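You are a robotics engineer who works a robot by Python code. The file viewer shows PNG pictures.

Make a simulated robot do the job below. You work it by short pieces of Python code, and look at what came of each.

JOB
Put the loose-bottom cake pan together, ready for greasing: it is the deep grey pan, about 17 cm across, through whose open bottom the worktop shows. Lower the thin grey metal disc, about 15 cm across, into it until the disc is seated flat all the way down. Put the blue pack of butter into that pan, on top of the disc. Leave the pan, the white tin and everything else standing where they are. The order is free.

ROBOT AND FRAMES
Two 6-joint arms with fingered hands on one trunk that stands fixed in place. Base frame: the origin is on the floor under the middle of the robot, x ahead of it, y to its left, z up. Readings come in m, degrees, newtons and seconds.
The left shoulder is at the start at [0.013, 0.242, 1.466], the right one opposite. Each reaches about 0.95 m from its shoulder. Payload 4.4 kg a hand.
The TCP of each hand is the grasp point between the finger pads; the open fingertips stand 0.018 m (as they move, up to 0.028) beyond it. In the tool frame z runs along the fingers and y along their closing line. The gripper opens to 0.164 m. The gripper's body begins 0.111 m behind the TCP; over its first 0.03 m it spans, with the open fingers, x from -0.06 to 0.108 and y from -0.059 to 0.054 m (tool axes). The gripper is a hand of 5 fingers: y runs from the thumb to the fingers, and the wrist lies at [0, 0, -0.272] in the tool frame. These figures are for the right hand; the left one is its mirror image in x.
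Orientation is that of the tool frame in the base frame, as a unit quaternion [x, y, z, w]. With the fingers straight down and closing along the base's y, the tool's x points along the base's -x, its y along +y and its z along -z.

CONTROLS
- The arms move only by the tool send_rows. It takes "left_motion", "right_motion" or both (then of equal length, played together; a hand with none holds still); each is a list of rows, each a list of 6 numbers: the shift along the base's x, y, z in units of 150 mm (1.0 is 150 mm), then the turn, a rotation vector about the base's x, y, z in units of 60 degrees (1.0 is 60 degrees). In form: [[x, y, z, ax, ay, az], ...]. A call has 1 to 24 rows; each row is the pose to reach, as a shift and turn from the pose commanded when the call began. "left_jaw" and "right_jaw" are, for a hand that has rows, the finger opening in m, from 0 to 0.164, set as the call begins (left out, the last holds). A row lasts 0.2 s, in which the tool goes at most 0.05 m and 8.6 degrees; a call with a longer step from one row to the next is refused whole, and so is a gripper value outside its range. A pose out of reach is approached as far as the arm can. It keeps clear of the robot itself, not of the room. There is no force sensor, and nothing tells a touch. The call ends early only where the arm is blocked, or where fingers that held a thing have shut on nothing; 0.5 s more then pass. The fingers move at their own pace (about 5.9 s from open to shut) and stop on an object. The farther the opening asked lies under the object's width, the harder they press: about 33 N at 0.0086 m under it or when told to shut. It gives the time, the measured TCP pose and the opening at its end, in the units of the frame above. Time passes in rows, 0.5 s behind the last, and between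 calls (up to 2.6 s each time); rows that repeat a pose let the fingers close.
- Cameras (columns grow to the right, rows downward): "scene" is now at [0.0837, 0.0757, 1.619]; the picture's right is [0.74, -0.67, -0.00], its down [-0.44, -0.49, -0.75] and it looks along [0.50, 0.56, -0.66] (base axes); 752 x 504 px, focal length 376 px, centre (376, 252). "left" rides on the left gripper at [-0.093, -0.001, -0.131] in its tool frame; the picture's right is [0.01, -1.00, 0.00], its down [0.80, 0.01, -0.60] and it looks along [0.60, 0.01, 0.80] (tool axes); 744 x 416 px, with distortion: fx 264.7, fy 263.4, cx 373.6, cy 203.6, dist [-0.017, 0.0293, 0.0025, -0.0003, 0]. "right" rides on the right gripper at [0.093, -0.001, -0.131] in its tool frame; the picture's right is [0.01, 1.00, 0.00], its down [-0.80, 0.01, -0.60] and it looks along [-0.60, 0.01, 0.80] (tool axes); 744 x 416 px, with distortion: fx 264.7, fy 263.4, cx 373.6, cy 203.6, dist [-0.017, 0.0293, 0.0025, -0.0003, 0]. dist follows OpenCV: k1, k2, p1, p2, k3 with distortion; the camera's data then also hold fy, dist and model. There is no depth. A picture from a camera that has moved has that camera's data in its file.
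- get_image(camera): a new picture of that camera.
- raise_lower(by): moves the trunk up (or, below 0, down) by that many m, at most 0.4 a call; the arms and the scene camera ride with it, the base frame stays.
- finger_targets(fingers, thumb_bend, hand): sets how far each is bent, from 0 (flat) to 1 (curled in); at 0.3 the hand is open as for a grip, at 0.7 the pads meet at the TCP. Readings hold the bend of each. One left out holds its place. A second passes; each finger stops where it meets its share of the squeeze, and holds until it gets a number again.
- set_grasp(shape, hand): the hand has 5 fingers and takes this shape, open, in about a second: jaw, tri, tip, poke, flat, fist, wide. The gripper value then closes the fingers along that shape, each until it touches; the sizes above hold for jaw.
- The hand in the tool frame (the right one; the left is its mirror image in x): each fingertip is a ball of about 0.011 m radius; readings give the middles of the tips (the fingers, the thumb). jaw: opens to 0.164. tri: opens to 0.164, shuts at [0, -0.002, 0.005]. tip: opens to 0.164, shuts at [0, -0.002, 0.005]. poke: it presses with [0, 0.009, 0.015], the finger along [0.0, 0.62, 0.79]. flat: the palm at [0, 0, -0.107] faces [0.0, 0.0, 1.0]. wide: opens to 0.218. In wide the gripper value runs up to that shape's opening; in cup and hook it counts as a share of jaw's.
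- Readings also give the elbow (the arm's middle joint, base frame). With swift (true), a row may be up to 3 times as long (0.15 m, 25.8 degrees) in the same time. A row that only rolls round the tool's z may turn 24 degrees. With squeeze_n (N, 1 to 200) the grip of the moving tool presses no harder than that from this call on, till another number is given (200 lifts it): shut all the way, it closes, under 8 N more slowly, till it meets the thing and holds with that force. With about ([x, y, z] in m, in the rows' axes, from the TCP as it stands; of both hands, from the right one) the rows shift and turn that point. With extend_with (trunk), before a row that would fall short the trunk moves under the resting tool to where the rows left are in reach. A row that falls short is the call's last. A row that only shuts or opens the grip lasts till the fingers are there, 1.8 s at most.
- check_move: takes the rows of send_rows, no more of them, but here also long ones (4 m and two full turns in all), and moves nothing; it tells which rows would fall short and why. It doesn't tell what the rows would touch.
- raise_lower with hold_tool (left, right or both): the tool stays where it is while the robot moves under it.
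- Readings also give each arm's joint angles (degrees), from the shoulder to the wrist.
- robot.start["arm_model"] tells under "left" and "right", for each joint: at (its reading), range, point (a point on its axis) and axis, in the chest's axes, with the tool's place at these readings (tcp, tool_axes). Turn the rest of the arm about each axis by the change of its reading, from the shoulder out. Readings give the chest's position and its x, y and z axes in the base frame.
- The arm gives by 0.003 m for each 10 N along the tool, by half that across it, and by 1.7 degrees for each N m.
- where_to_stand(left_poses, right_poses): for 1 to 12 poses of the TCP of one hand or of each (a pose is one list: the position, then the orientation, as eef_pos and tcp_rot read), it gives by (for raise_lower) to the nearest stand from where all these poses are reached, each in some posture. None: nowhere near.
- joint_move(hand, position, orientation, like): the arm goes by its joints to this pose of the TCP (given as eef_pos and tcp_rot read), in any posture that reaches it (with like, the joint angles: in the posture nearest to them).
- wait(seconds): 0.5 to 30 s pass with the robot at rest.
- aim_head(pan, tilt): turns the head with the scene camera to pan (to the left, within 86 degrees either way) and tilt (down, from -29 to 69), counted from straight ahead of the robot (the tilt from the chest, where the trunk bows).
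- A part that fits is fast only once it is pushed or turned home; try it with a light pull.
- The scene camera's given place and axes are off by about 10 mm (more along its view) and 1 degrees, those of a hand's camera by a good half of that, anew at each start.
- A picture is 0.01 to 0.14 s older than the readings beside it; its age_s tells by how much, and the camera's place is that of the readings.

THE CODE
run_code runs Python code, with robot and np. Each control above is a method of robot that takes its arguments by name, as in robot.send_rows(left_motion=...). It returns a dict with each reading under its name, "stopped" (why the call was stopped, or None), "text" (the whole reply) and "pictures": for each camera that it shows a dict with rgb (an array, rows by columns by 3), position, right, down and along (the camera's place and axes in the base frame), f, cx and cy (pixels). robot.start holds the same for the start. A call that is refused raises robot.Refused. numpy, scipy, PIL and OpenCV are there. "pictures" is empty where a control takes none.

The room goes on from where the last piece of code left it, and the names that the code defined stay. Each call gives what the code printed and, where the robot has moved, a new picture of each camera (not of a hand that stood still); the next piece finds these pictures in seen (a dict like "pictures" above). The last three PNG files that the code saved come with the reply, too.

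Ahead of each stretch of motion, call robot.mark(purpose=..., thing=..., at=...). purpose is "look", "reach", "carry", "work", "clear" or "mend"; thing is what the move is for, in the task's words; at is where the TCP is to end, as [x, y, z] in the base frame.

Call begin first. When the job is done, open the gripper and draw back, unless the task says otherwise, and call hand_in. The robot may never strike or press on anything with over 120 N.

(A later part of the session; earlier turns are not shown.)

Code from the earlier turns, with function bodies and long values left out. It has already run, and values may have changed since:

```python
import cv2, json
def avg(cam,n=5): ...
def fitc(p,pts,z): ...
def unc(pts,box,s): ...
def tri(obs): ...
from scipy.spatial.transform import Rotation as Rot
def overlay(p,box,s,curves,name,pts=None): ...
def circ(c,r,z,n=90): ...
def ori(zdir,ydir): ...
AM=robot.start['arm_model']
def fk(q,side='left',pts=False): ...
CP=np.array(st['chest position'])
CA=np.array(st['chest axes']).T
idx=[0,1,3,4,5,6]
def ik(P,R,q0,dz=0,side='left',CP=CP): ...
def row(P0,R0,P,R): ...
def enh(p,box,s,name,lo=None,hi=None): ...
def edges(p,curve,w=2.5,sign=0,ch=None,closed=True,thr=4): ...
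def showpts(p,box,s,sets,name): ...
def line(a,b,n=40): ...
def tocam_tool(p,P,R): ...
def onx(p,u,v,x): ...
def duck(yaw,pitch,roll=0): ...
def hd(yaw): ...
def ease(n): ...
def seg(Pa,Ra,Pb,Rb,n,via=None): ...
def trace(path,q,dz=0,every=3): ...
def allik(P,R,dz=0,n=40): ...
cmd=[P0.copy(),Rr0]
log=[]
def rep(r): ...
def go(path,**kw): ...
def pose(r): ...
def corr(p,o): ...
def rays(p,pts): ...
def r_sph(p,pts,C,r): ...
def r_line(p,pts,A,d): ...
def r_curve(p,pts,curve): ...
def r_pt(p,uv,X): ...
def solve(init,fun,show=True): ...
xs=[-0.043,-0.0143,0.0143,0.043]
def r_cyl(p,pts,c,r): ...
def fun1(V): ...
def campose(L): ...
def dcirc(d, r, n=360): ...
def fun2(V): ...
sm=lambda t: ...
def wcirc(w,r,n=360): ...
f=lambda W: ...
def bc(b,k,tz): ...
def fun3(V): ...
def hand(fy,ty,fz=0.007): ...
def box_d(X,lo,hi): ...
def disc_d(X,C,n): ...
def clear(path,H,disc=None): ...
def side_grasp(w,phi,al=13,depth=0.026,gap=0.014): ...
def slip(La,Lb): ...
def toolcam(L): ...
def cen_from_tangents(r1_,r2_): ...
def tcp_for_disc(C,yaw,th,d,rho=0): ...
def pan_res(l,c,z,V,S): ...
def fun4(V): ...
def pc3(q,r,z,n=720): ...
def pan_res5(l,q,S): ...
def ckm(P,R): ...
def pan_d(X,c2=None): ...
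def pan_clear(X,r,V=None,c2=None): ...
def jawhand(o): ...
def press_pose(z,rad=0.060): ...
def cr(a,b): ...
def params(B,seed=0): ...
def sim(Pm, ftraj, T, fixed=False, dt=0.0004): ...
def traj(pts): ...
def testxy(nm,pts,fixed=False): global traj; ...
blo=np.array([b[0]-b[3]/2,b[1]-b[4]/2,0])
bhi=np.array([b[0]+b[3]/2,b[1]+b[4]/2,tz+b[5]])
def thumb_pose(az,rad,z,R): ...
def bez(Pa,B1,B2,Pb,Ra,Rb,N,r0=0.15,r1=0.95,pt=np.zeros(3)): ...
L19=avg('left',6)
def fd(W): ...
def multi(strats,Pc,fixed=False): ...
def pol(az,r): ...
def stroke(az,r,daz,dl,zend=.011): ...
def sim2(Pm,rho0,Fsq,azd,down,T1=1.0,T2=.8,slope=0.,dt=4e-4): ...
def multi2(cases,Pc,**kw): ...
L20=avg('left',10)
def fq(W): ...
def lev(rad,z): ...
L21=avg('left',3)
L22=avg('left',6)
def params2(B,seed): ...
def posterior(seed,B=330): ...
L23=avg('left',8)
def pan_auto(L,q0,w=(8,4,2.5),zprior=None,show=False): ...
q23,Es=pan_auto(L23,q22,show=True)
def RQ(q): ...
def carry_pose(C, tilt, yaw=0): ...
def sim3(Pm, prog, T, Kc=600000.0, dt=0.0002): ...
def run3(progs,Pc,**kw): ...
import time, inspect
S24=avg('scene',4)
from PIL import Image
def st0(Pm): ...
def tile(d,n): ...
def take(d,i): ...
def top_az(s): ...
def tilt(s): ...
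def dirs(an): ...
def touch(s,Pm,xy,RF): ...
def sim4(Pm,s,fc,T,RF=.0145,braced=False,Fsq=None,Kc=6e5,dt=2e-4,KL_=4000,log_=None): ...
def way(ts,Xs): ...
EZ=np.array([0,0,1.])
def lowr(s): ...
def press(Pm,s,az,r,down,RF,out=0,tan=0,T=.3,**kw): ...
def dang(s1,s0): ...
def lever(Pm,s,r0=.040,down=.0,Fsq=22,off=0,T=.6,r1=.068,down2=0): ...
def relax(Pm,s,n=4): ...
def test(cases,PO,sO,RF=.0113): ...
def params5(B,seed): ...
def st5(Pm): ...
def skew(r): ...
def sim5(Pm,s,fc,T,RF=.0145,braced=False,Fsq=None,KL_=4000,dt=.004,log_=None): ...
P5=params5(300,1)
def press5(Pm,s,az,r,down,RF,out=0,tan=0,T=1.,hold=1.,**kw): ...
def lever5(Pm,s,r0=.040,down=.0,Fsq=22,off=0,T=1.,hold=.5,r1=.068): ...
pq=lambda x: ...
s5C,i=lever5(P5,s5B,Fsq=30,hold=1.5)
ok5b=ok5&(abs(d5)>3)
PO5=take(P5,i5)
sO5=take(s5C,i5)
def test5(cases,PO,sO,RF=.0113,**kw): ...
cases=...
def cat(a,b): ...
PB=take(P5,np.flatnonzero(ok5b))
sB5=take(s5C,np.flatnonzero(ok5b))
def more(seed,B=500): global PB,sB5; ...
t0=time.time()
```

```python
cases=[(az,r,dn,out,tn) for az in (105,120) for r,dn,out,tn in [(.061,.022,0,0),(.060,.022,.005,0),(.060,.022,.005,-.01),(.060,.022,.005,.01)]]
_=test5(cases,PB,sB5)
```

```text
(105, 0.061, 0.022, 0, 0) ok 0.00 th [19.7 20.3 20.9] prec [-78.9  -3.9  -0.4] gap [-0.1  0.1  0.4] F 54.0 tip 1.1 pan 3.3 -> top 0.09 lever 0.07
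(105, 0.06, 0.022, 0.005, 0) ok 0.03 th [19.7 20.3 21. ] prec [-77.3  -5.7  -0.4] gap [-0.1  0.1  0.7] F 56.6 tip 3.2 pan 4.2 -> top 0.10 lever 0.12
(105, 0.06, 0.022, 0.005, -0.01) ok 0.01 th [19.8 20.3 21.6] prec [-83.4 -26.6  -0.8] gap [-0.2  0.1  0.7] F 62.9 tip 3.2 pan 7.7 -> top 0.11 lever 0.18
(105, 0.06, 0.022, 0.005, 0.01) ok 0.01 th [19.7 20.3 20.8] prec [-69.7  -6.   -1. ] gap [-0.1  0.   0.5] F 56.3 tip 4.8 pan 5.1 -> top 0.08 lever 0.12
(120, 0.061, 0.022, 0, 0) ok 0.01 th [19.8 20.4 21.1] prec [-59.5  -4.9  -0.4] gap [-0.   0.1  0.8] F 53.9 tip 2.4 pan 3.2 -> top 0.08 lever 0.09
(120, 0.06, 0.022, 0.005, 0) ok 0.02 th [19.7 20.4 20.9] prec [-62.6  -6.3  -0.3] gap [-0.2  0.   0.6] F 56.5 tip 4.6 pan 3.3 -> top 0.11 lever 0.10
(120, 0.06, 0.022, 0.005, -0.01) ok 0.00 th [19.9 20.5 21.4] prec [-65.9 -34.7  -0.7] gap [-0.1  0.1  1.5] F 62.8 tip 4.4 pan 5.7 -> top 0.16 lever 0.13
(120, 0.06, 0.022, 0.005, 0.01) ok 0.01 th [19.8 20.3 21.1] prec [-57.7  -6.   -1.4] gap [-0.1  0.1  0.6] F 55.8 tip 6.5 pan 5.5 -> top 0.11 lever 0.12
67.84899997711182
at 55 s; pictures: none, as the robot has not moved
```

```python
def tipped(s,az_from_low,deg):
    # tip the pan about its bottom edge at azimuth (low point + az_from_low)
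    s=take(s,slice(None));an=top_az(s)+np.pi+np.radians(az_from_low);pv=s['pp']*[1,1,0]+dirs(an)*.077;Rw=Rot.from_rotvec(dirs(an+np.pi/2)*np.radians(deg))
    s['c']=pv+Rw.apply(s['c']-pv);s['pp']=pv+Rw.apply(s['pp']-pv);s['m']=Rw.apply(s['m']);s['Rp']=Rw.as_matrix()@s['Rp'];return s,Rw
def rel_tilt(s): return np.degrees(np.arccos(np.clip((s['m']*s['Rp'][:,:,2]).sum(1),-1,1)))
def poke5(cases,PO,sO,azp=50,deg=25):
    n_=len(PO['h']);C=np.repeat(np.array(cases),n_,0);Pm=tile(PO,len(cases));s0=tile(sO,len(cases));t0=time.time()
    s1,Rw=tipped(s0,azp,deg);lo=top_az(s0)+np.pi;v_=Rw.apply(dirs(lo+np.pi/2));u_=np.cross(v_,s1['m']);ax=s1['Rp'][:,:,2]
    X=s1['c']+u_*C[:,:1]+v_*C[:,1:2]-s1['m']*(.0145+Pm['t']/2+.0005)[:,None];Y=X+ax*C[:,2:3]+Rw.apply(dirs(lo))*C[:,3:4];Z=Y-ax*(C[:,2:3]+.024)
    s2,i=sim5(Pm,s1,way([0,1,1.7,2.7,9],[X,Y,Y,Z,Z]),3.2,braced=True)
    for j,k in enumerate(cases):
        sl=slice(j*n_,(j+1)*n_);print(k,'ok %.2f'%s2['done'][sl].mean(),'F',pq(i['F'][sl]),'tilt',pq(rel_tilt(s2)[sl]))
    print(time.time()-t0);return s2
PC5=cat(take(PB,slice(0,35)),PO5);sC5=cat(take(sB5,slice(0,35)),sO5)
_=poke5([(u,v,.015,o_) for u,v,o_ in [(-.015,0,0),(0,0,0),(.01,0,0),(.02,0,0),(.03,0,0),(.045,0,0),(0,0,.005),(.01,0,.005),(.02,0,.005),(.015,.015,.003),(.015,-.015,.003),(.015,-.03,.003)]],PC5,sC5)
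```

```text
(-0.015, 0, 0.015, 0) ok 0.00 F [ 8.2 20.6 33.6 38.  38.5] tilt [20.  21.6 25.5 32.3 40.7]
(0, 0, 0.015, 0) ok 0.50 F [ 9.2 24.8 36.1 38.1 38.6] tilt [11.6 12.4 15.5 20.2 23.6]
(0.01, 0, 0.015, 0) ok 0.69 F [11.3 26.1 36.7 38.1 38.5] tilt [11.1 11.9 12.4 19.9 20.5]
(0.02, 0, 0.015, 0) ok 0.67 F [13.1 25.6 36.9 38.1 38.5] tilt [11.2 11.8 12.2 19.9 20.5]
(0.03, 0, 0.015, 0) ok 0.76 F [13.6 25.1 36.2 38.1 38.5] tilt [11.1 11.5 11.8 12.4 20.5]
(0.045, 0, 0.015, 0) ok 0.81 F [13.5 24.2 33.9 37.9 38.5] tilt [11.2 11.6 11.9 12.1 20. ]
(0, 0, 0.015, 0.005) ok 0.39 F [ 9.  23.2 35.4 43.3 43.7] tilt [12.4 12.4 19.3 21.5 50.1]
(0.01, 0, 0.015, 0.005) ok 0.67 F [11.4 25.7 37.4 43.3 43.7] tilt [11.5 12.3 12.4 19.9 21.1]
(0.02, 0, 0.015, 0.005) ok 0.70 F [13.2 25.3 38.6 43.3 43.7] tilt [11.4 11.9 12.4 19.8 20.5]
(0.015, 0.015, 0.015, 0.003) ok 0.59 F [12.7 24.7 36.5 40.6 40.8] tilt [11.6 12.3 12.5 20.6 41.7]
(0.015, -0.015, 0.015, 0.003) ok 0.74 F [ 9.9 22.4 33.6 40.6 40.8] tilt [11.7 12.4 12.5 17.9 21.1]
(0.015, -0.03, 0.015, 0.003) ok 0.79 F [ 8.1 19.3 29.2 39.7 40.8] tilt [11.9 12.4 12.5 12.5 21.2]
32.51279926300049
at 55 s; pictures: none, as the robot has not moved
```

```python
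t0=time.time();far=np.tile([0.01,0,.2],(70,1));sW5,_=sim5(PC5,sC5,way([0,99],[far,far]),12.);print(time.time()-t0,pq(tilt(sW5)-tilt(sC5)))
_=poke5([(u,v,.015,o_) for u,v,o_ in [(0,0,0),(.015,0,0),(.03,0,0),(.045,0,0),(.015,-.03,.003)]],PC5,sW5)
cases=[(az,r,dn,out,tn) for az in (112,) for r,dn,out,tn in [(.061,.022,0,0),(.060,.022,.005,-.01),(.060,.012,.004,-.008)]]
_=test5(cases,PC5,sW5)
```

```text
7.256803274154663 [0.  0.  0.1 0.2 0.3]
(0, 0, 0.015, 0) ok 0.46 F [ 5.5  5.9 19.4 34.  38.5] tilt [12.3 12.5 19.5 21.5 36.3]
(0.015, 0, 0.015, 0) ok 0.84 F [ 2.9  6.1 22.7 37.7 38.5] tilt [11.3 12.1 12.4 12.5 20.5]
(0.03, 0, 0.015, 0) ok 0.89 F [ 2.8  6.2 21.7 37.5 38.5] tilt [11.2 11.6 12.  12.4 20.1]
(0.045, 0, 0.015, 0) ok 0.89 F [ 3.6  9.5 22.2 36.6 38.5] tilt [11.3 11.7 12.  12.1 19.8]
(0.015, -0.03, 0.015, 0.003) ok 0.71 F [ 5.5  5.9 14.7 25.  40.8] tilt [12.4 12.5 12.5 16.3 24.1]
11.849733114242554
(112, 0.061, 0.022, 0, 0) ok 0.07 th [19.6 20.2 20.8] prec [-73.2 -36.5  -0.2] gap [-0.8  0.   0.4] F 54.7 tip 1.0 pan 2.5 -> top 0.23 lever 0.17
(112, 0.06, 0.022, 0.005, -0.01) ok 0.06 th [19.6 20.2 21.1] prec [-79.6 -45.   -0.8] gap [-0.4  0.   0.6] F 63.1 tip 4.2 pan 4.4 -> top 0.16 lever 0.26
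(112, 0.06, 0.012, 0.004, -0.008) ok 0.09 th [19.2 20.1 20.7] prec [-79.1 -13.2  -0.7] gap [-0.8  0.   0.2] F 35.7 tip 1.2 pan 4.0 -> top 0.23 lever 0.16
26.516241550445557
at 55 s; pictures: none, as the robot has not moved
```

```python
def wait5(P,s,T):
    far=s['pp']+[0.01,0,.2];return sim5(P,s,way([0,99],[far,far]),T)[0]
def more2(seed,B=500):
    P=params5(B,seed);g=np.random.default_rng(seed+7);P['K']=10**g.uniform(5.0,6.5,B);P['imp']=g.choice([4.,5.,10.],B);P['tau']=g.choice([.008,.01],B)
    s0_=wait5(P,st5(P),.4)
    a_,i=press5(P,s0_,0,.049,.012,.0113,T=.5,hold=1.2);j=np.flatnonzero(~a_['done']);P,a_,s0_=take(P,j),take(a_,j),take(s0_,j);a_=wait5(P,a_,1.5)
    b_,i=press5(P,a_,88,.058,.024,.0145,out=.002,T=.8,hold=1.4);d=dang(b_,a_);print(len(j),pq(d))
    j=np.flatnonzero(~b_['done']&(abs(d)<22));P,b_,s0_,d=take(P,j),take(b_,j),take(s0_,j),d[j];b_=wait5(P,b_,3);print(len(j))
    c_,i=lever5(P,b_,Fsq=30,hold=1.5);c_=wait5(P,c_,3);j=np.flatnonzero(~c_['done']&(tilt(c_)>19.3)&(tilt(s0_)-tilt(c_)<1.3));print(len(j),pq(d[j]))
    return take(P,j),take(c_,j)
t0=time.time();PD,sD=more2(21);print(time.time()-t0,{k:np.percentile(v,[10,50,90]).round(4) for k,v in PD.items()})
```

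```text
461 [-108.9  -85.1  -13.4   -4.1   -1.6]
242
96 [-11.1  -5.8  -3.2  -2.   -1.5]
55.002976179122925 {'h': array([0.002, 0.004, 0.005]), 't': array([0.0015, 0.002 , 0.003 ]), 'mu': array([0.25, 0.5 , 0.8 ]), 'N': array([16., 20., 32.]), 'ph': array([0.1543, 0.4929, 0.9038]), 'R': array([0.0737, 0.074 , 0.0743]), 'muf': array([0.7, 1. , 1.3]), 'mut': array([0.4, 0.6, 1. ]), 'rl': array([0.0639, 0.0648, 0.0657]), 'tau': array([0.008, 0.01 , 0.01 ]), 'K': array([ 268327.7387, 1408831.4602, 2661689.3252]), 'imp': array([ 4.,  5., 10.])}
at 55 s; pictures: none, as the robot has not moved
```

```python
PD4,sD4=take(PD,slice(0,40)),take(sD,slice(0,40))
_=poke5([(u,v,.015,o_) for u,v,o_ in [(.015,0,0),(.03,0,0),(.045,0,0),(.015,-.03,.003)]],PD4,sD4)
cases=[(az,r,dn,out,tn) for az in (108,125) for r,dn,out,tn in [(.061,.018,0,0),(.060,.018,.005,-.01),(.060,.010,.004,-.004),(.058,.018,.012,0)]]+[(170,.058,.012,-.015,0)]
_=test5(cases,PD4,sD4)
```

```text
(0.015, 0, 0.015, 0) ok 0.93 F [ 6.5 16.4 23.8 37.2 37.7] tilt [11.2 11.9 12.1 12.4 19.5]
(0.03, 0, 0.015, 0) ok 0.95 F [ 5.6 16.5 25.3 37.2 37.7] tilt [11.2 11.4 11.8 12.1 12.8]
(0.045, 0, 0.015, 0) ok 0.95 F [12.3 17.5 23.1 34.9 37.6] tilt [11.4 11.6 11.8 12.  12.6]
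(0.015, -0.03, 0.015, 0.003) ok 0.95 F [ 6.5 11.1 17.5 25.6 35.2] tilt [12.4 12.4 12.5 12.5 13. ]
5.5696258544921875
(108, 0.061, 0.018, 0, 0) ok 0.07 th [19.6 20.2 20.6] prec [-77.5  -4.5  -0.9] gap [-0.   0.1  0.4] F 43.3 tip 0.4 pan 1.9 -> top 0.17 lever 0.28
(108, 0.06, 0.018, 0.005, -0.01) ok 0.05 th [19.7 20.3 20.6] prec [-83.5 -31.6  -0.5] gap [-0.   0.1  0.4] F 53.2 tip 3.7 pan 4.7 -> top 0.23 lever 0.30
(108, 0.06, 0.01, 0.004, -0.004) ok 0.05 th [19.7 20.1 20.5] prec [-61.9  -2.2  -0.3] gap [-0.1  0.   0.2] F 28.3 tip 2.4 pan 1.3 -> top 0.12 lever 0.23
(108, 0.058, 0.018, 0.012, 0) ok 0.10 th [19.  20.1 20.7] prec [-78.4 -20.6  -0.8] gap [-0.6  0.1  0.4] F 49.7 tip 8.9 pan 7.6 -> top 0.20 lever 0.20
(125, 0.061, 0.018, 0, 0) ok 0.00 th [20.  20.3 20.7] prec [-57.7  -6.9  -1.2] gap [0.  0.2 0.6] F 43.3 tip 2.7 pan 2.2 -> top 0.10 lever 0.20
(125, 0.06, 0.018, 0.005, -0.01) ok 0.07 th [19.6 20.2 20.7] prec [-60.1 -24.6  -0.3] gap [-0.2  0.1  0.7] F 52.4 tip 5.3 pan 3.3 -> top 0.20 lever 0.28
(125, 0.06, 0.01, 0.004, -0.004) ok 0.12 th [18.9 20.  20.5] prec [-54.7  -3.3  -0.2] gap [-0.8  0.   0.2] F 27.6 tip 3.4 pan 1.1 -> top 0.25 lever 0.38
(125, 0.058, 0.018, 0.012, 0) ok 0.07 th [19.7 20.3 21. ] prec [-57.4 -20.1  -1.4] gap [-0.1  0.2  0.8] F 49.0 tip 6.2 pan 6.8 -> top 0.17 lever 0.25
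(170, 0.058, 0.012, -0.015, 0) ok 0.00 th [19.9 20.3 20.7] prec [-1.8 -0.3 -0.1] gap [0.  0.2 0.5] F 46.5 tip 1.1 pan 4.7 -> top 0.00 lever 0.10
34.042290687561035
at 55 s; pictures: none, as the robot has not moved
```

```python
sE4=wait5(PD4,sD4,15)
_=poke5([(u,v,.015,o_) for u,v,o_ in [(.015,0,0),(.03,-.02,0),(.045,-.02,0),(.015,-.03,.003)]],PD4,sE4)
cases=[(az,r,dn,out,tn) for az in (115,135) for r,dn,out,tn in [(.061,.008,0,0),(.060,.008,.003,-.004),(.060,.008,.0,-.008),(.060,.008,-.003,-.006),(.059,.008,.006,0),(.060,.008,.004,.004)]]+[(170,.058,.004,-.015,0)]
_=test5(cases,PD4,sE4)
```

```text
(0.015, 0, 0.015, 0) ok 1.00 F [ 2.9  3.6  4.4  8.2 15.7] tilt [11.9 12.  12.2 12.5 12.5]
(0.03, -0.02, 0.015, 0) ok 1.00 F [ 2.8  3.3  5.4  7.9 12.8] tilt [11.9 12.1 12.2 12.4 12.5]
(0.045, -0.02, 0.015, 0) ok 0.97 F [ 2.9  4.2  6.1 10.4 32.5] tilt [11.8 11.9 12.  12.2 12.4]
(0.015, -0.03, 0.015, 0.003) ok 0.97 F [ 5.5  5.5  5.5  5.7 10. ] tilt [12.4 12.4 12.5 12.5 12.5]
6.507744312286377
(115, 0.061, 0.008, 0, 0) ok 0.12 th [17.6 20.1 20.5] prec [-30.3  -2.8  -0.5] gap [-1.5  0.1  0.2] F 18.9 tip 0.2 pan 0.4 -> top 0.20 lever 0.42
(115, 0.06, 0.008, 0.003, -0.004) ok 0.30 th [12.1 19.8 20.4] prec [-69.8 -19.1  -1.5] gap [-5.3 -0.   0.2] F 21.7 tip 0.9 pan 0.9 -> top 0.42 lever 0.50
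(115, 0.06, 0.008, 0.0, -0.008) ok 0.03 th [19.7 20.2 20.7] prec [-36.6  -6.   -1.3] gap [-0.1  0.1  0.4] F 25.9 tip 0.5 pan 2.4 -> top 0.25 lever 0.47
(115, 0.06, 0.008, -0.003, -0.006) ok 0.03 th [19.9 20.3 20.7] prec [-21.6  -2.5  -1. ] gap [0.  0.2 0.5] F 25.4 tip 0.5 pan 1.3 -> top 0.23 lever 0.33
(115, 0.059, 0.008, 0.006, 0) ok 0.23 th [12.4 19.7 20.3] prec [-45.  -17.9  -1. ] gap [-4.6 -0.3  0.2] F 19.9 tip 2.2 pan 1.6 -> top 0.35 lever 0.42
(115, 0.06, 0.008, 0.004, 0.004) ok 0.12 th [15.4 20.  20.4] prec [-37.6  -9.3  -0.8] gap [-2.8  0.   0.2] F 18.4 tip 1.8 pan 1.4 -> top 0.23 lever 0.42
(135, 0.061, 0.008, 0, 0) ok 0.03 th [19.8 20.3 20.6] prec [-33.3  -3.2  -0.5] gap [-0.1  0.1  0.3] F 18.9 tip 0.3 pan 0.6 -> top 0.20 lever 0.55
(135, 0.06, 0.008, 0.003, -0.004) ok 0.15 th [17.9 20.2 20.6] prec [-42.7  -5.   -0.3] gap [-1.5  0.1  0.3] F 21.6 tip 2.4 pan 0.8 -> top 0.33 lever 0.57
(135, 0.06, 0.008, 0.0, -0.008) ok 0.00 th [19.9 20.3 20.7] prec [-40.1  -6.5  -1.4] gap [-0.   0.2  0.4] F 24.8 tip 0.7 pan 2.4 -> top 0.23 lever 0.47
(135, 0.06, 0.008, -0.003, -0.006) ok 0.00 th [20.1 20.4 20.8] prec [-35.8  -2.7  -0.9] gap [0.  0.2 0.5] F 25.0 tip 0.3 pan 1.7 -> top 0.25 lever 0.40
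(135, 0.059, 0.008, 0.006, 0) ok 0.15 th [17.9 20.1 20.6] prec [-34.2  -4.2  -0.6] gap [-1.6  0.   0.3] F 19.6 tip 3.1 pan 1.1 -> top 0.28 lever 0.50
(135, 0.06, 0.008, 0.004, 0.004) ok 0.03 th [19.8 20.2 20.7] prec [-14.4  -2.8  -1.1] gap [-0.2  0.   0.3] F 18.5 tip 3.0 pan 1.5 -> top 0.17 lever 0.45
(170, 0.058, 0.004, -0.015, 0) ok 0.00 th [20.  20.3 20.7] prec [-1.1 -0.5  0.2] gap [0.  0.1 0.3] F 21.5 tip 1.0 pan 5.1 -> top 0.17 lever 0.45
49.088523864746094
at 55 s; pictures: none, as the robot has not moved
```

```python
t0=time.time();cases=[(r0,Fs) for r0 in (.040,.048,.052,.055) for Fs in (4,8,15,30)];n_=40
C=np.repeat(np.array(cases),n_,0);Pm=tile(PD4,len(cases));s1=tile(sE4,len(cases))
s2,i=lever5(Pm,s1,r0=C[:,0],Fsq=C[:,1],hold=3.)
for j,k in enumerate(cases):
    sl=slice(j*n_,(j+1)*n_);print(k,'ok %.2f'%s2['done'][sl].mean(),pq(tilt(s2)[sl]),pq(i['F'][sl])[2])
print(s2['done'].reshape(-1,n_).any(0).mean(),time.time()-t0)
```

```text
(0.04, 4) ok 0.03 [19.4 19.9 20.1 20.3 20.7] 24.8
(0.04, 8) ok 0.12 [12.2 19.2 19.7 20.1 20.4] 25.3
(0.04, 15) ok 0.53 [11.6 12.  12.3 19.6 20.1] 25.1
(0.04, 30) ok 0.55 [11.5 12.  12.5 19.2 20. ] 32.4
(0.048, 4) ok 0.03 [19.3 19.8 20.1 20.3 20.6] 20.8
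(0.048, 8) ok 0.28 [12.  12.3 19.7 19.9 20.4] 20.9
(0.048, 15) ok 0.47 [11.7 12.  15.4 19.2 19.9] 21.0
(0.048, 30) ok 0.53 [11.5 12.  12.5 19.1 19.9] 30.5
(0.052, 4) ok 0.07 [12.2 19.8 20.  20.3 20.6] 19.0
(0.052, 8) ok 0.33 [11.9 12.2 19.6 20.  20.4] 19.4
(0.052, 15) ok 0.45 [11.8 12.1 19.  19.8 20.1] 19.5
(0.052, 30) ok 0.47 [11.8 12.1 15.8 19.3 19.9] 30.4
(0.055, 4) ok 0.05 [17.3 19.8 20.  20.3 20.5] 18.2
(0.055, 8) ok 0.12 [12.1 19.3 19.8 20.1 20.4] 21.1
(0.055, 15) ok 0.15 [12.1 19.  19.8 20.  20.3] 24.4
(0.055, 30) ok 0.25 [12.  16.  19.2 19.8 20.1] 30.4
0.725 23.12985372543335
at 55 s; pictures: none, as the robot has not moved
```

```python
def test6(cases,PO,sO,RF=.0113,T=6.,hold=1.,**kw):
    n_=len(PO['h']);C=np.repeat(np.array(cases),n_,0);Pm=tile(PO,len(cases));s1=tile(sO,len(cases));t0=time.time()
    s2,i=press5(Pm,s1,C[:,0],C[:,1],C[:,2],RF,out=C[:,3],tan=C[:,4],T=T,hold=hold,**kw);d2=dang(s2,s1);gap=lowr(s1)[0]-lowr(s2)[0]
    s3,i3=press5(Pm,s2,0,.058,.006,.0113,out=.008,T=1.,hold=.4)
    for j,k in enumerate(cases):
        sl=slice(j*n_,(j+1)*n_);pc=lambda x:np.round(np.nanpercentile(x[sl],[15,50,85]),1)
        print(k,'ok %.2f'%s2['done'][sl].mean(),'th',pc(tilt(s2)),'prec',pc(d2),'gap',pc(gap*1e3),'F',pc(i['F'])[2],'tip',pc(i['tip'])[2],'pan',pc(np.linalg.norm(s2['pp']-s1['pp'],axis=1)*1e3)[2],'-> top %.2f'%((tilt(s3)[sl]<17.5).mean()))
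    print(time.time()-t0);return s2,s3
_=test6([(az,r,dn,out,tn) for az in (100,115) for r,dn,out,tn in [(.060,.014,.006,-.007),(.058,.014,.010,-.007),(.060,.006,.003,-.003),(.060,.02,.008,-.012)]],PD4,sE4)
```

```text
(100, 0.06, 0.014, 0.006, -0.007) ok 0.17 th [12.5 20.  20.5] prec [-45.6  -5.2  -1.3] gap [-4.6  0.   0.3] F 39.0 tip 3.3 pan 2.7 -> top 0.23
(100, 0.058, 0.014, 0.01, -0.007) ok 0.15 th [13.2 20.  20.6] prec [-42.6  -6.4  -2.3] gap [-4.4  0.1  0.4] F 39.7 tip 4.0 pan 3.9 -> top 0.20
(100, 0.06, 0.006, 0.003, -0.003) ok 0.03 th [19.5 20.  20.4] prec [-14.3  -1.9  -0.5] gap [-0.3  0.   0.1] F 16.0 tip 0.2 pan 0.4 -> top 0.15
(100, 0.06, 0.02, 0.008, -0.012) ok 0.17 th [12.4 20.  20.6] prec [-86.5 -11.1  -1.5] gap [-4.8  0.   0.5] F 57.4 tip 4.3 pan 6.0 -> top 0.23
(115, 0.06, 0.014, 0.006, -0.007) ok 0.28 th [12.1 19.9 20.5] prec [-76.8 -27.4  -1.8] gap [-5.3  0.   0.4] F 36.6 tip 4.0 pan 2.7 -> top 0.40
(115, 0.058, 0.014, 0.01, -0.007) ok 0.25 th [12.  19.8 20.5] prec [-63.1 -24.4  -2.1] gap [-5.2 -0.1  0.4] F 37.9 tip 3.7 pan 4.1 -> top 0.40
(115, 0.06, 0.006, 0.003, -0.003) ok 0.10 th [19.  20.1 20.4] prec [-21.4  -2.9  -0.7] gap [-0.8  0.1  0.2] F 14.9 tip 1.2 pan 0.4 -> top 0.23
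(115, 0.06, 0.02, 0.008, -0.012) ok 0.28 th [11.9 19.9 20.6] prec [-76.6 -52.6  -3. ] gap [-5.1 -0.   0.5] F 54.4 tip 5.3 pan 5.5 -> top 0.40
52.76688241958618
at 55 s; pictures: none, as the robot has not moved
```

```python
def lever6(Pm,s,r0,Fsq,down,hold,off=0,T=1.,T2=.6,r1=.075,log_=None):
    an=top_az(s)+np.radians(off);er=dirs(an);X=touch(s,Pm,s['pp']+er*np.reshape(r0,(-1,1)),.0145);Y=X+er*np.reshape(r1-r0,(-1,1));Z=Y-EZ*np.reshape(down,(-1,1));U=X+EZ*.02
    return sim5(Pm,s,way([0,T,T+T2,T+T2+hold,T+T2+hold+.2,99],[X+EZ*.0005,Y,Z,Z,U,U]),T+T2+hold+.4,braced=True,Fsq=Fsq,KL_=6000,log_=log_)
PX=cat(PD4,take(PC5,slice(0,70,3)));sX=cat(sE4,take(sW5,slice(0,70,3)));n_=len(PX['h'])
t0=time.time();cases=[(.04,15,0),(.04,15,.003),(.04,22,0),(.04,22,.003),(.04,22,.007),(.035,33,0),(.035,33,.004),(.035,33,.01)]
C=np.repeat(np.array(cases),n_,0);Pm=tile(PX,len(cases));s1=tile(sX,len(cases));lg=[]
s2,i=lever6(Pm,s1,C[:,0],C[:,1],C[:,2],8.,log_=lg);TH=np.array([np.degrees(np.arccos(x[2][:,2])) for x in lg]);RR=np.array([np.linalg.norm((x[3]-x[5])[:,:2],axis=1) for x in lg])
for j,k in enumerate(cases):
    sl=slice(j*n_,j*n_+40);s_=slice(j*n_+40,(j+1)*n_);print(k,'ok(t=1,2,3,5,9.5)',(TH[[10,20,30,50,95],sl]<15).mean(1).round(2),(TH[[10,20,30,50,95],s_]<15).mean(1).round(2),'r',np.median(RR[[10,30,95],sl],1).round(4))
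print(time.time()-t0)
```

```text
(0.04, 15, 0) ok(t=1,2,3,5,9.5) [0.32 0.42 0.48 0.5  0.55] [0.04 0.04 0.08 0.17 0.17] r [0.0516 0.0575 0.0599]
(0.04, 15, 0.003) ok(t=1,2,3,5,9.5) [0.32 0.45 0.48 0.48 0.57] [0.04 0.04 0.08 0.08 0.17] r [0.0516 0.0562 0.0598]
(0.04, 22, 0) ok(t=1,2,3,5,9.5) [0.45 0.52 0.55 0.57 0.65] [0.12 0.17 0.17 0.29 0.33] r [0.0557 0.0602 0.0603]
(0.04, 22, 0.003) ok(t=1,2,3,5,9.5) [0.45 0.55 0.57 0.57 0.7 ] [0.12 0.17 0.25 0.29 0.29] r [0.0557 0.06   0.0602]
(0.04, 22, 0.007) ok(t=1,2,3,5,9.5) [0.45 0.6  0.6  0.6  0.68] [0.12 0.17 0.25 0.29 0.29] r [0.0557 0.0599 0.06  ]
(0.035, 33, 0) ok(t=1,2,3,5,9.5) [0.42 0.68 0.6  0.65 0.65] [0.12 0.33 0.38 0.38 0.46] r [0.0554 0.0607 0.0608]
(0.035, 33, 0.004) ok(t=1,2,3,5,9.5) [0.42 0.65 0.68 0.7  0.7 ] [0.12 0.29 0.38 0.42 0.46] r [0.0554 0.0604 0.0605]
(0.035, 33, 0.01) ok(t=1,2,3,5,9.5) [0.42 0.68 0.68 0.68 0.7 ] [0.12 0.33 0.33 0.42 0.46] r [0.0554 0.0601 0.0602]
41.73175549507141
at 55 s; pictures: none, as the robot has not moved
```

```python
t0=time.time();n_=len(PX['h']);s0x=cat(sD4,take(sC5,slice(0,70,3)));s5x=wait5(PX,s0x,5);s30x=wait5(PX,sX,15)
for nm,s_0 in [('3',s0x),('8',s5x),('18',sX),('33',s30x)]:
    cases=[(.035,33,.004,0),(.027,33,.0,0),(.045,33,.004,0),(.035,33,.004,18)]
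    C=np.repeat(np.array(cases),n_,0);Pm=tile(PX,len(cases));s1=tile(s_0,len(cases))
    s2,i=lever6(Pm,s1,C[:,0],C[:,1],C[:,2],1.,off=C[:,3],T=1.3)
    d=s2['done'].reshape(len(cases),n_);print(nm,d[:,:40].mean(1).round(2),d[:,40:].mean(1).round(2),time.time()-t0)
```

```text
3 [0.1  0.08 0.08 0.05] [0.04 0.   0.   0.04] 16.169148683547974
8 [0.65 0.5  0.6  0.6 ] [0.33 0.08 0.25 0.21] 24.768797636032104
18 [0.6  0.68 0.57 0.57] [0.46 0.38 0.33 0.33] 34.99913573265076
33 [0.52 0.5  0.4  0.5 ] [0.54 0.33 0.5  0.5 ] 47.58726763725281
at 55 s; pictures: none, as the robot has not moved
```

```python
for r in log[-8:]:
    print(r['time'],r['left_gripper_width'],r['left_bend'],np.array(r['left_fingertips']).tolist(),r['left_eef_pos'],np.degrees((Rot.from_quat(r['left_tcp_rot'])*cmd[1].inv()).as_rotvec()).round(1))
print(log[-2]['text'][:400])
im=np.concatenate([np.asarray(x['rgb'])[60:330,250:620] for x in (L21,L22,L23)],1)
Image.fromarray(np.clip(im,0,255).astype(np.uint8)).resize((1998,486),Image.LANCZOS).save('a.png')
```

```text
36.1 0.0737 [0.52, 0.52] [[-0.043, 0.048, 0.0066], [-0.0139, 0.0481, 0.0069], [0.0133, 0.0474, 0.0071], [0.043, 0.0477, 0.0067], [-0.0002, -0.0514, 0.0033]] [0.5548, 0.388, 1.0061] [-13.1  -1.3 124.6]
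38.5 0.0754 [0.51, 0.52] [[-0.0432, 0.0495, 0.0066], [-0.0143, 0.05, 0.006], [0.0134, 0.0501, 0.0065], [0.0427, 0.049, 0.0053], [-0.0002, -0.0514, 0.0033]] [0.5567, 0.3872, 0.9631] [-16.   -0.3 124.8]
42.7 0.0747 [0.52, 0.52] [[-0.0425, 0.049, 0.0066], [-0.0145, 0.049, 0.0062], [0.0143, 0.0484, 0.0071], [0.0431, 0.0494, 0.0075], [-0.0002, -0.0514, 0.0033]] [0.6943, 0.2978, 1.0243] [-41.   -1.6 111.2]
45.6 0.0691 [0.52, 0.54] [[-0.0425, 0.049, 0.0066], [-0.0145, 0.049, 0.0062], [0.0143, 0.0484, 0.0071], [0.0431, 0.0494, 0.0075], [0.0001, -0.0452, 0.0027]] [0.7035, 0.2951, 0.9742] [-40.2  -2.6 110.7]
50.3 0.0384 [0.61, 0.61] [[-0.0432, 0.0297, 0.0058], [-0.0139, 0.0297, 0.0058], [0.0137, 0.0301, 0.0062], [0.0429, 0.0299, 0.006], [-0.0004, -0.0329, 0.0024]] [0.5742, 0.3227, 1.0071] [ 0.1 -0.   0.1]
51.8 0.0384 [0.61, 0.61] [[-0.0432, 0.0297, 0.0058], [-0.0139, 0.0297, 0.0058], [0.0137, 0.0301, 0.0062], [0.0429, 0.0299, 0.006], [-0.0004, -0.0329, 0.0024]] [0.5696, 0.3204, 0.9708] [ 0.1 -0.   0.2]
53.9 0.0039 [0.69, 0.68] [[-0.0432, 0.0127, 0.0069], [-0.0137, 0.0136, 0.0079], [0.0137, 0.013, 0.0067], [0.0435, 0.0126, 0.0066], [-0.0001, -0.0213, 0.0052]] [0.5679, 0.3177, 0.9734] [ 0.8 -0.8  0.1]
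55.3 0.0028 [0.7, 0.75] [[-0.0426, 0.0118, 0.0064], [-0.0133, 0.0122, 0.0069], [0.0139, 0.0121, 0.0052], [0.0433, 0.0119, 0.0054], [-0.0004, -0.009, -0.0002]] [0.5658, 0.3171, 0.9748] [ 0.7 -0.6  0.1]
time: 53.9
left_eef_pos: [0.5679, 0.3177, 0.9734]
left_tcp_rot: [0.887, -0.461, 0.015, -0.033]
left_gripper_width: 0.0039
left_shape: jaw
left_bend: [0.69, 0.68]
left_fingertips: [[-0.0432, 0.0127, 0.0069], [-0.0137, 0.0136, 0.0079], [0.0137, 0.013, 0.0067], [0.0435, 0.0126, 0.0066], [-0.0001, -0.0213, 0.0052]]
left_joint angles: [28.0, 16.7, 0.0, 79.7, 14.5, -103.4, -140.2]
left_elbow: [0.2225, 0
at 55 s; pictures: a.png
```

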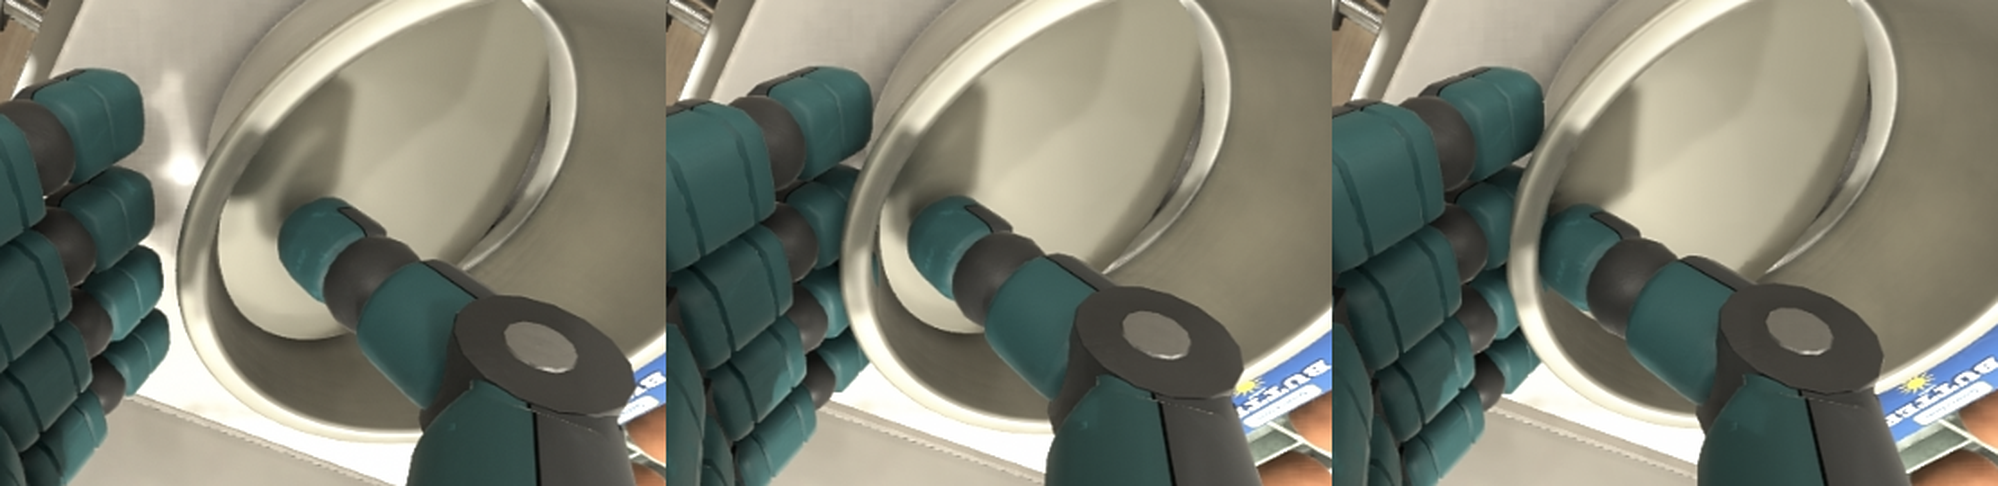

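```python
PCn=np.array([0.6295,0.3562,0.910])
Pa=PCn+hd(211)*0.0705;Pa[2]=0.9667
robot.mark(purpose='mend',thing='thin grey metal disc',at=Pa.tolist())
path=[(cmd[0]+(Pa-cmd[0])*[s,s,max(0,2*s-1)],cmd[1]) for s in ease(7)]
r25=go(path,left_jaw=0.034)
L25=avg('left',4);q25,_=pan_auto(L25,q23);print(q25)
```

```text
stopped None t 58.2 pos [0.5667, 0.3197, 0.9686] w 0.033 bend [0.62, 0.62] q [28.0, 17.2, 0.0, 78.7, 15.7, -103.1, -140.2]
 tips [[-0.0432, 0.028, 0.0071], [-0.0145, 0.0278, 0.0076], [0.0141, 0.028, 0.0072], [0.0435, 0.0279, 0.0064], [0.0005, -0.0323, 0.0027]]
 err mm [-2.4 -0.2  1.9] deg [ 0.23 -0.24  0.18] chest [0.0103, 0.0013, 1.4644]
[ 0.62828913  0.35503457  0.91176206 -0.00123678 -0.02592275]
at 58 s; pictures: scene, left
```

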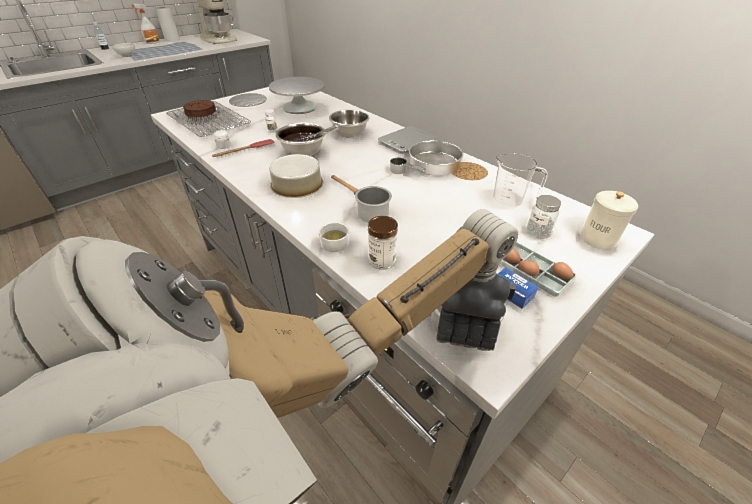

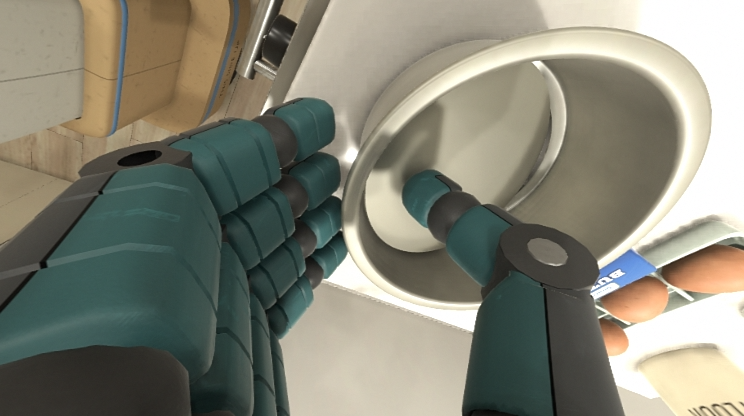

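```python
print((campose(L25)[0]-cmd[0])*1000)
robot.wait(seconds=5)
Pb=cmd[0]+hd(211)*0.001-[0,0,0.003]
robot.mark(purpose='mend',thing='thin grey metal disc',at=Pb.tolist())
path=[(cmd[0]+(Pb-cmd[0])*s,cmd[1]) for s in [0.02,0.04,0.06,0.1,0.15,0.25,0.4,0.6,0.8,0.9,0.97,1]]
r26=go(path,left_jaw=0.0,squeeze_n=33)
L26=avg('left',4)
```

```text
[-2.31961151 -0.17401709  1.49961717]
stopped None t 67.6 pos [0.5683, 0.3181, 0.974] w 0.0041 bend [0.69, 0.77] q [28.3, 17.0, 0.0, 79.0, 15.0, -103.1, -140.5]
 tips [[-0.0432, 0.0135, 0.0072], [-0.0138, 0.0131, 0.0073], [0.0136, 0.0132, 0.0069], [0.043, 0.0143, 0.0072], [-0.0004, -0.007, -0.0011]]
 err mm [ 0.1 -1.3 10.3] deg [ 0.64 -0.71 -0.08] chest [0.0078, -0.001, 1.464]
at 68 s; pictures: scene, left
```

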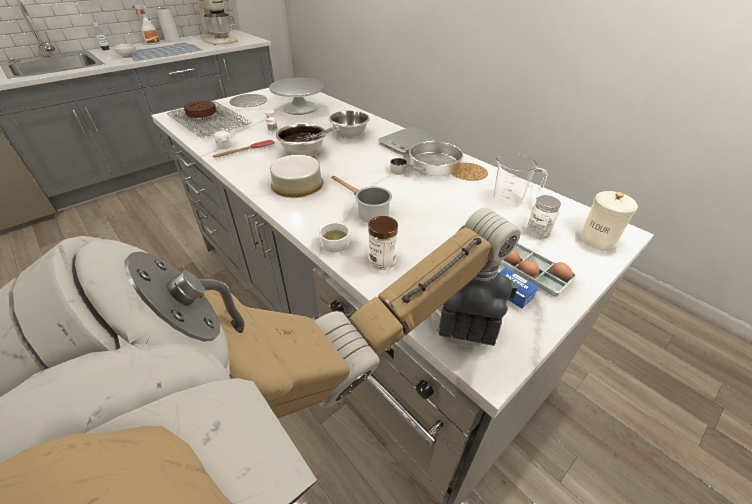

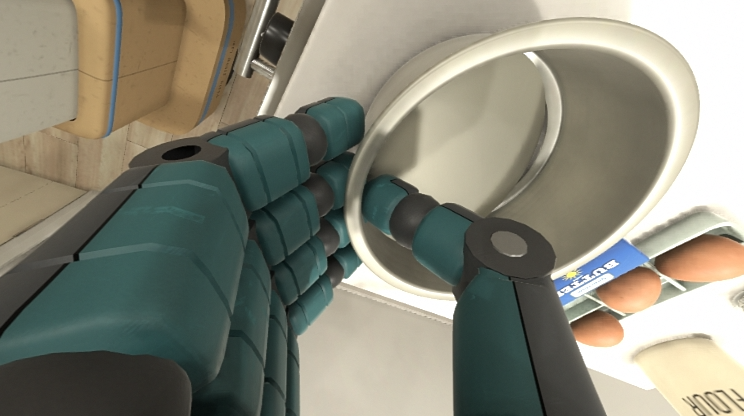

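```python
q26,_=pan_auto(L26,q25);print(q26)
im=np.concatenate([cv2.resize(np.asarray(x['rgb'],np.float32)[30:240,470:600],None,fx=4,fy=4,interpolation=cv2.INTER_LANCZOS4) for x in (L23,L25,L26)],1)
Image.fromarray(np.clip(im,0,255).astype(np.uint8)).save('a.png')
print(r26['text'])
```

```text
[ 0.62981565  0.35592794  0.91227645  0.00067566 -0.02733391]
time: 67.6
left_eef_pos: [0.5683, 0.3181, 0.974]
left_tcp_rot: [0.886, -0.462, 0.015, -0.031]
left_gripper_width: 0.0041
left_shape: jaw
left_bend: [0.69, 0.77]
left_fingertips: [[-0.0432, 0.0135, 0.0072], [-0.0138, 0.0131, 0.0073], [0.0136, 0.0132, 0.0069], [0.043, 0.0143, 0.0072], [-0.0004, -0.007, -0.0011]]
left_joint angles: [28.3, 17.0, 0.0, 79.0, 15.0, -103.1, -140.5]
left_elbow: [0.2245, 0.3278, 1.1825]
right_eef_pos: [0.6615, -0.2422, 1.101]
right_tcp_rot: [0.0, 1.0, -0.001, -0.001]
right_gripper_width: 0.1639
right_shape: jaw
right_bend: [0.3, 0.3]
right_fingertips: [[0.0428, 0.093, 0.0079], [0.0144, 0.0938, 0.007], [-0.015, 0.0929, 0.0077], [-0.0432, 0.0925, 0.0066], [0.0004, -0.0961, 0.0037]]
right_joint angles: [53.7, 14.4, 0.0, 57.9, 16.4, -110.0, -81.9]
right_elbow: [0.3388, -0.2789, 1.2908]
left joints allow a turn about the tool's z of: [30.0, -310.0]
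trunk travel left (down, up): [-0.717, 0.025]
chest position: [0.0078, -0.001, 1.464]
chest axes: [[1.0, 0.0, -0.0054], [0.0, 1.0, 0.0005], [0.0054, -0.0005, 1.0]]
head pan, tilt: [48.1, 40.7]
at 68 s; pictures: a.png
```

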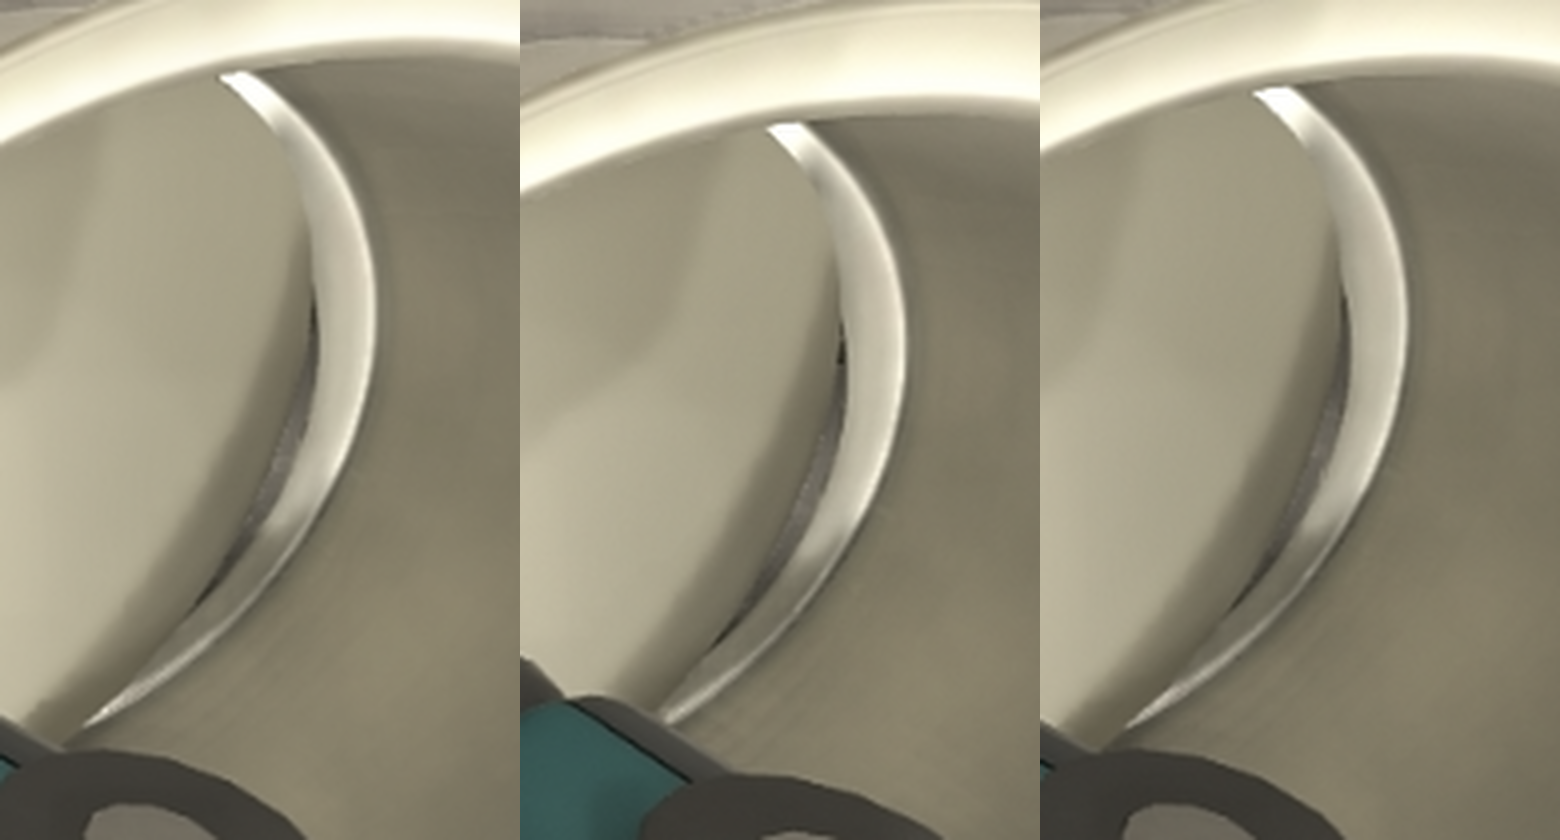

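```python
for sd_ in ('left','right'): print(AM[sd_]['range'])
print(idx,CP,CA,blo,bhi,xs)
Rr0=avg('right',2);Image.fromarray(np.clip(Rr0['rgb'],0,255).astype(np.uint8)).save('a.png')
enh(S24,(380,180,600,380),5,'b.png')
```

```text
[[-66.0, 170.0], [-23.0, 147.0], [0.0, 0.0], [2.0, 144.0], [-164.0, 164.0], [-115.0, 115.0], [-172.0, 172.0]]
[[-66.0, 170.0], [-23.0, 147.0], [0.0, 0.0], [2.0, 144.0], [-164.0, 164.0], [-115.0, 115.0], [-172.0, 172.0]]
[0, 1, 3, 4, 5, 6] [0.0077 0.0036 1.4647] [[ 1.      0.      0.006 ]
 [ 0.      1.      0.0026]
 [-0.006  -0.0026  1.    ]] [0.7728939  0.28092133 0.        ] [0.83184002 0.38006626 0.9471033 ] [-0.043, -0.0143, 0.0143, 0.043]
at 68 s; pictures: a.png, b.png
```

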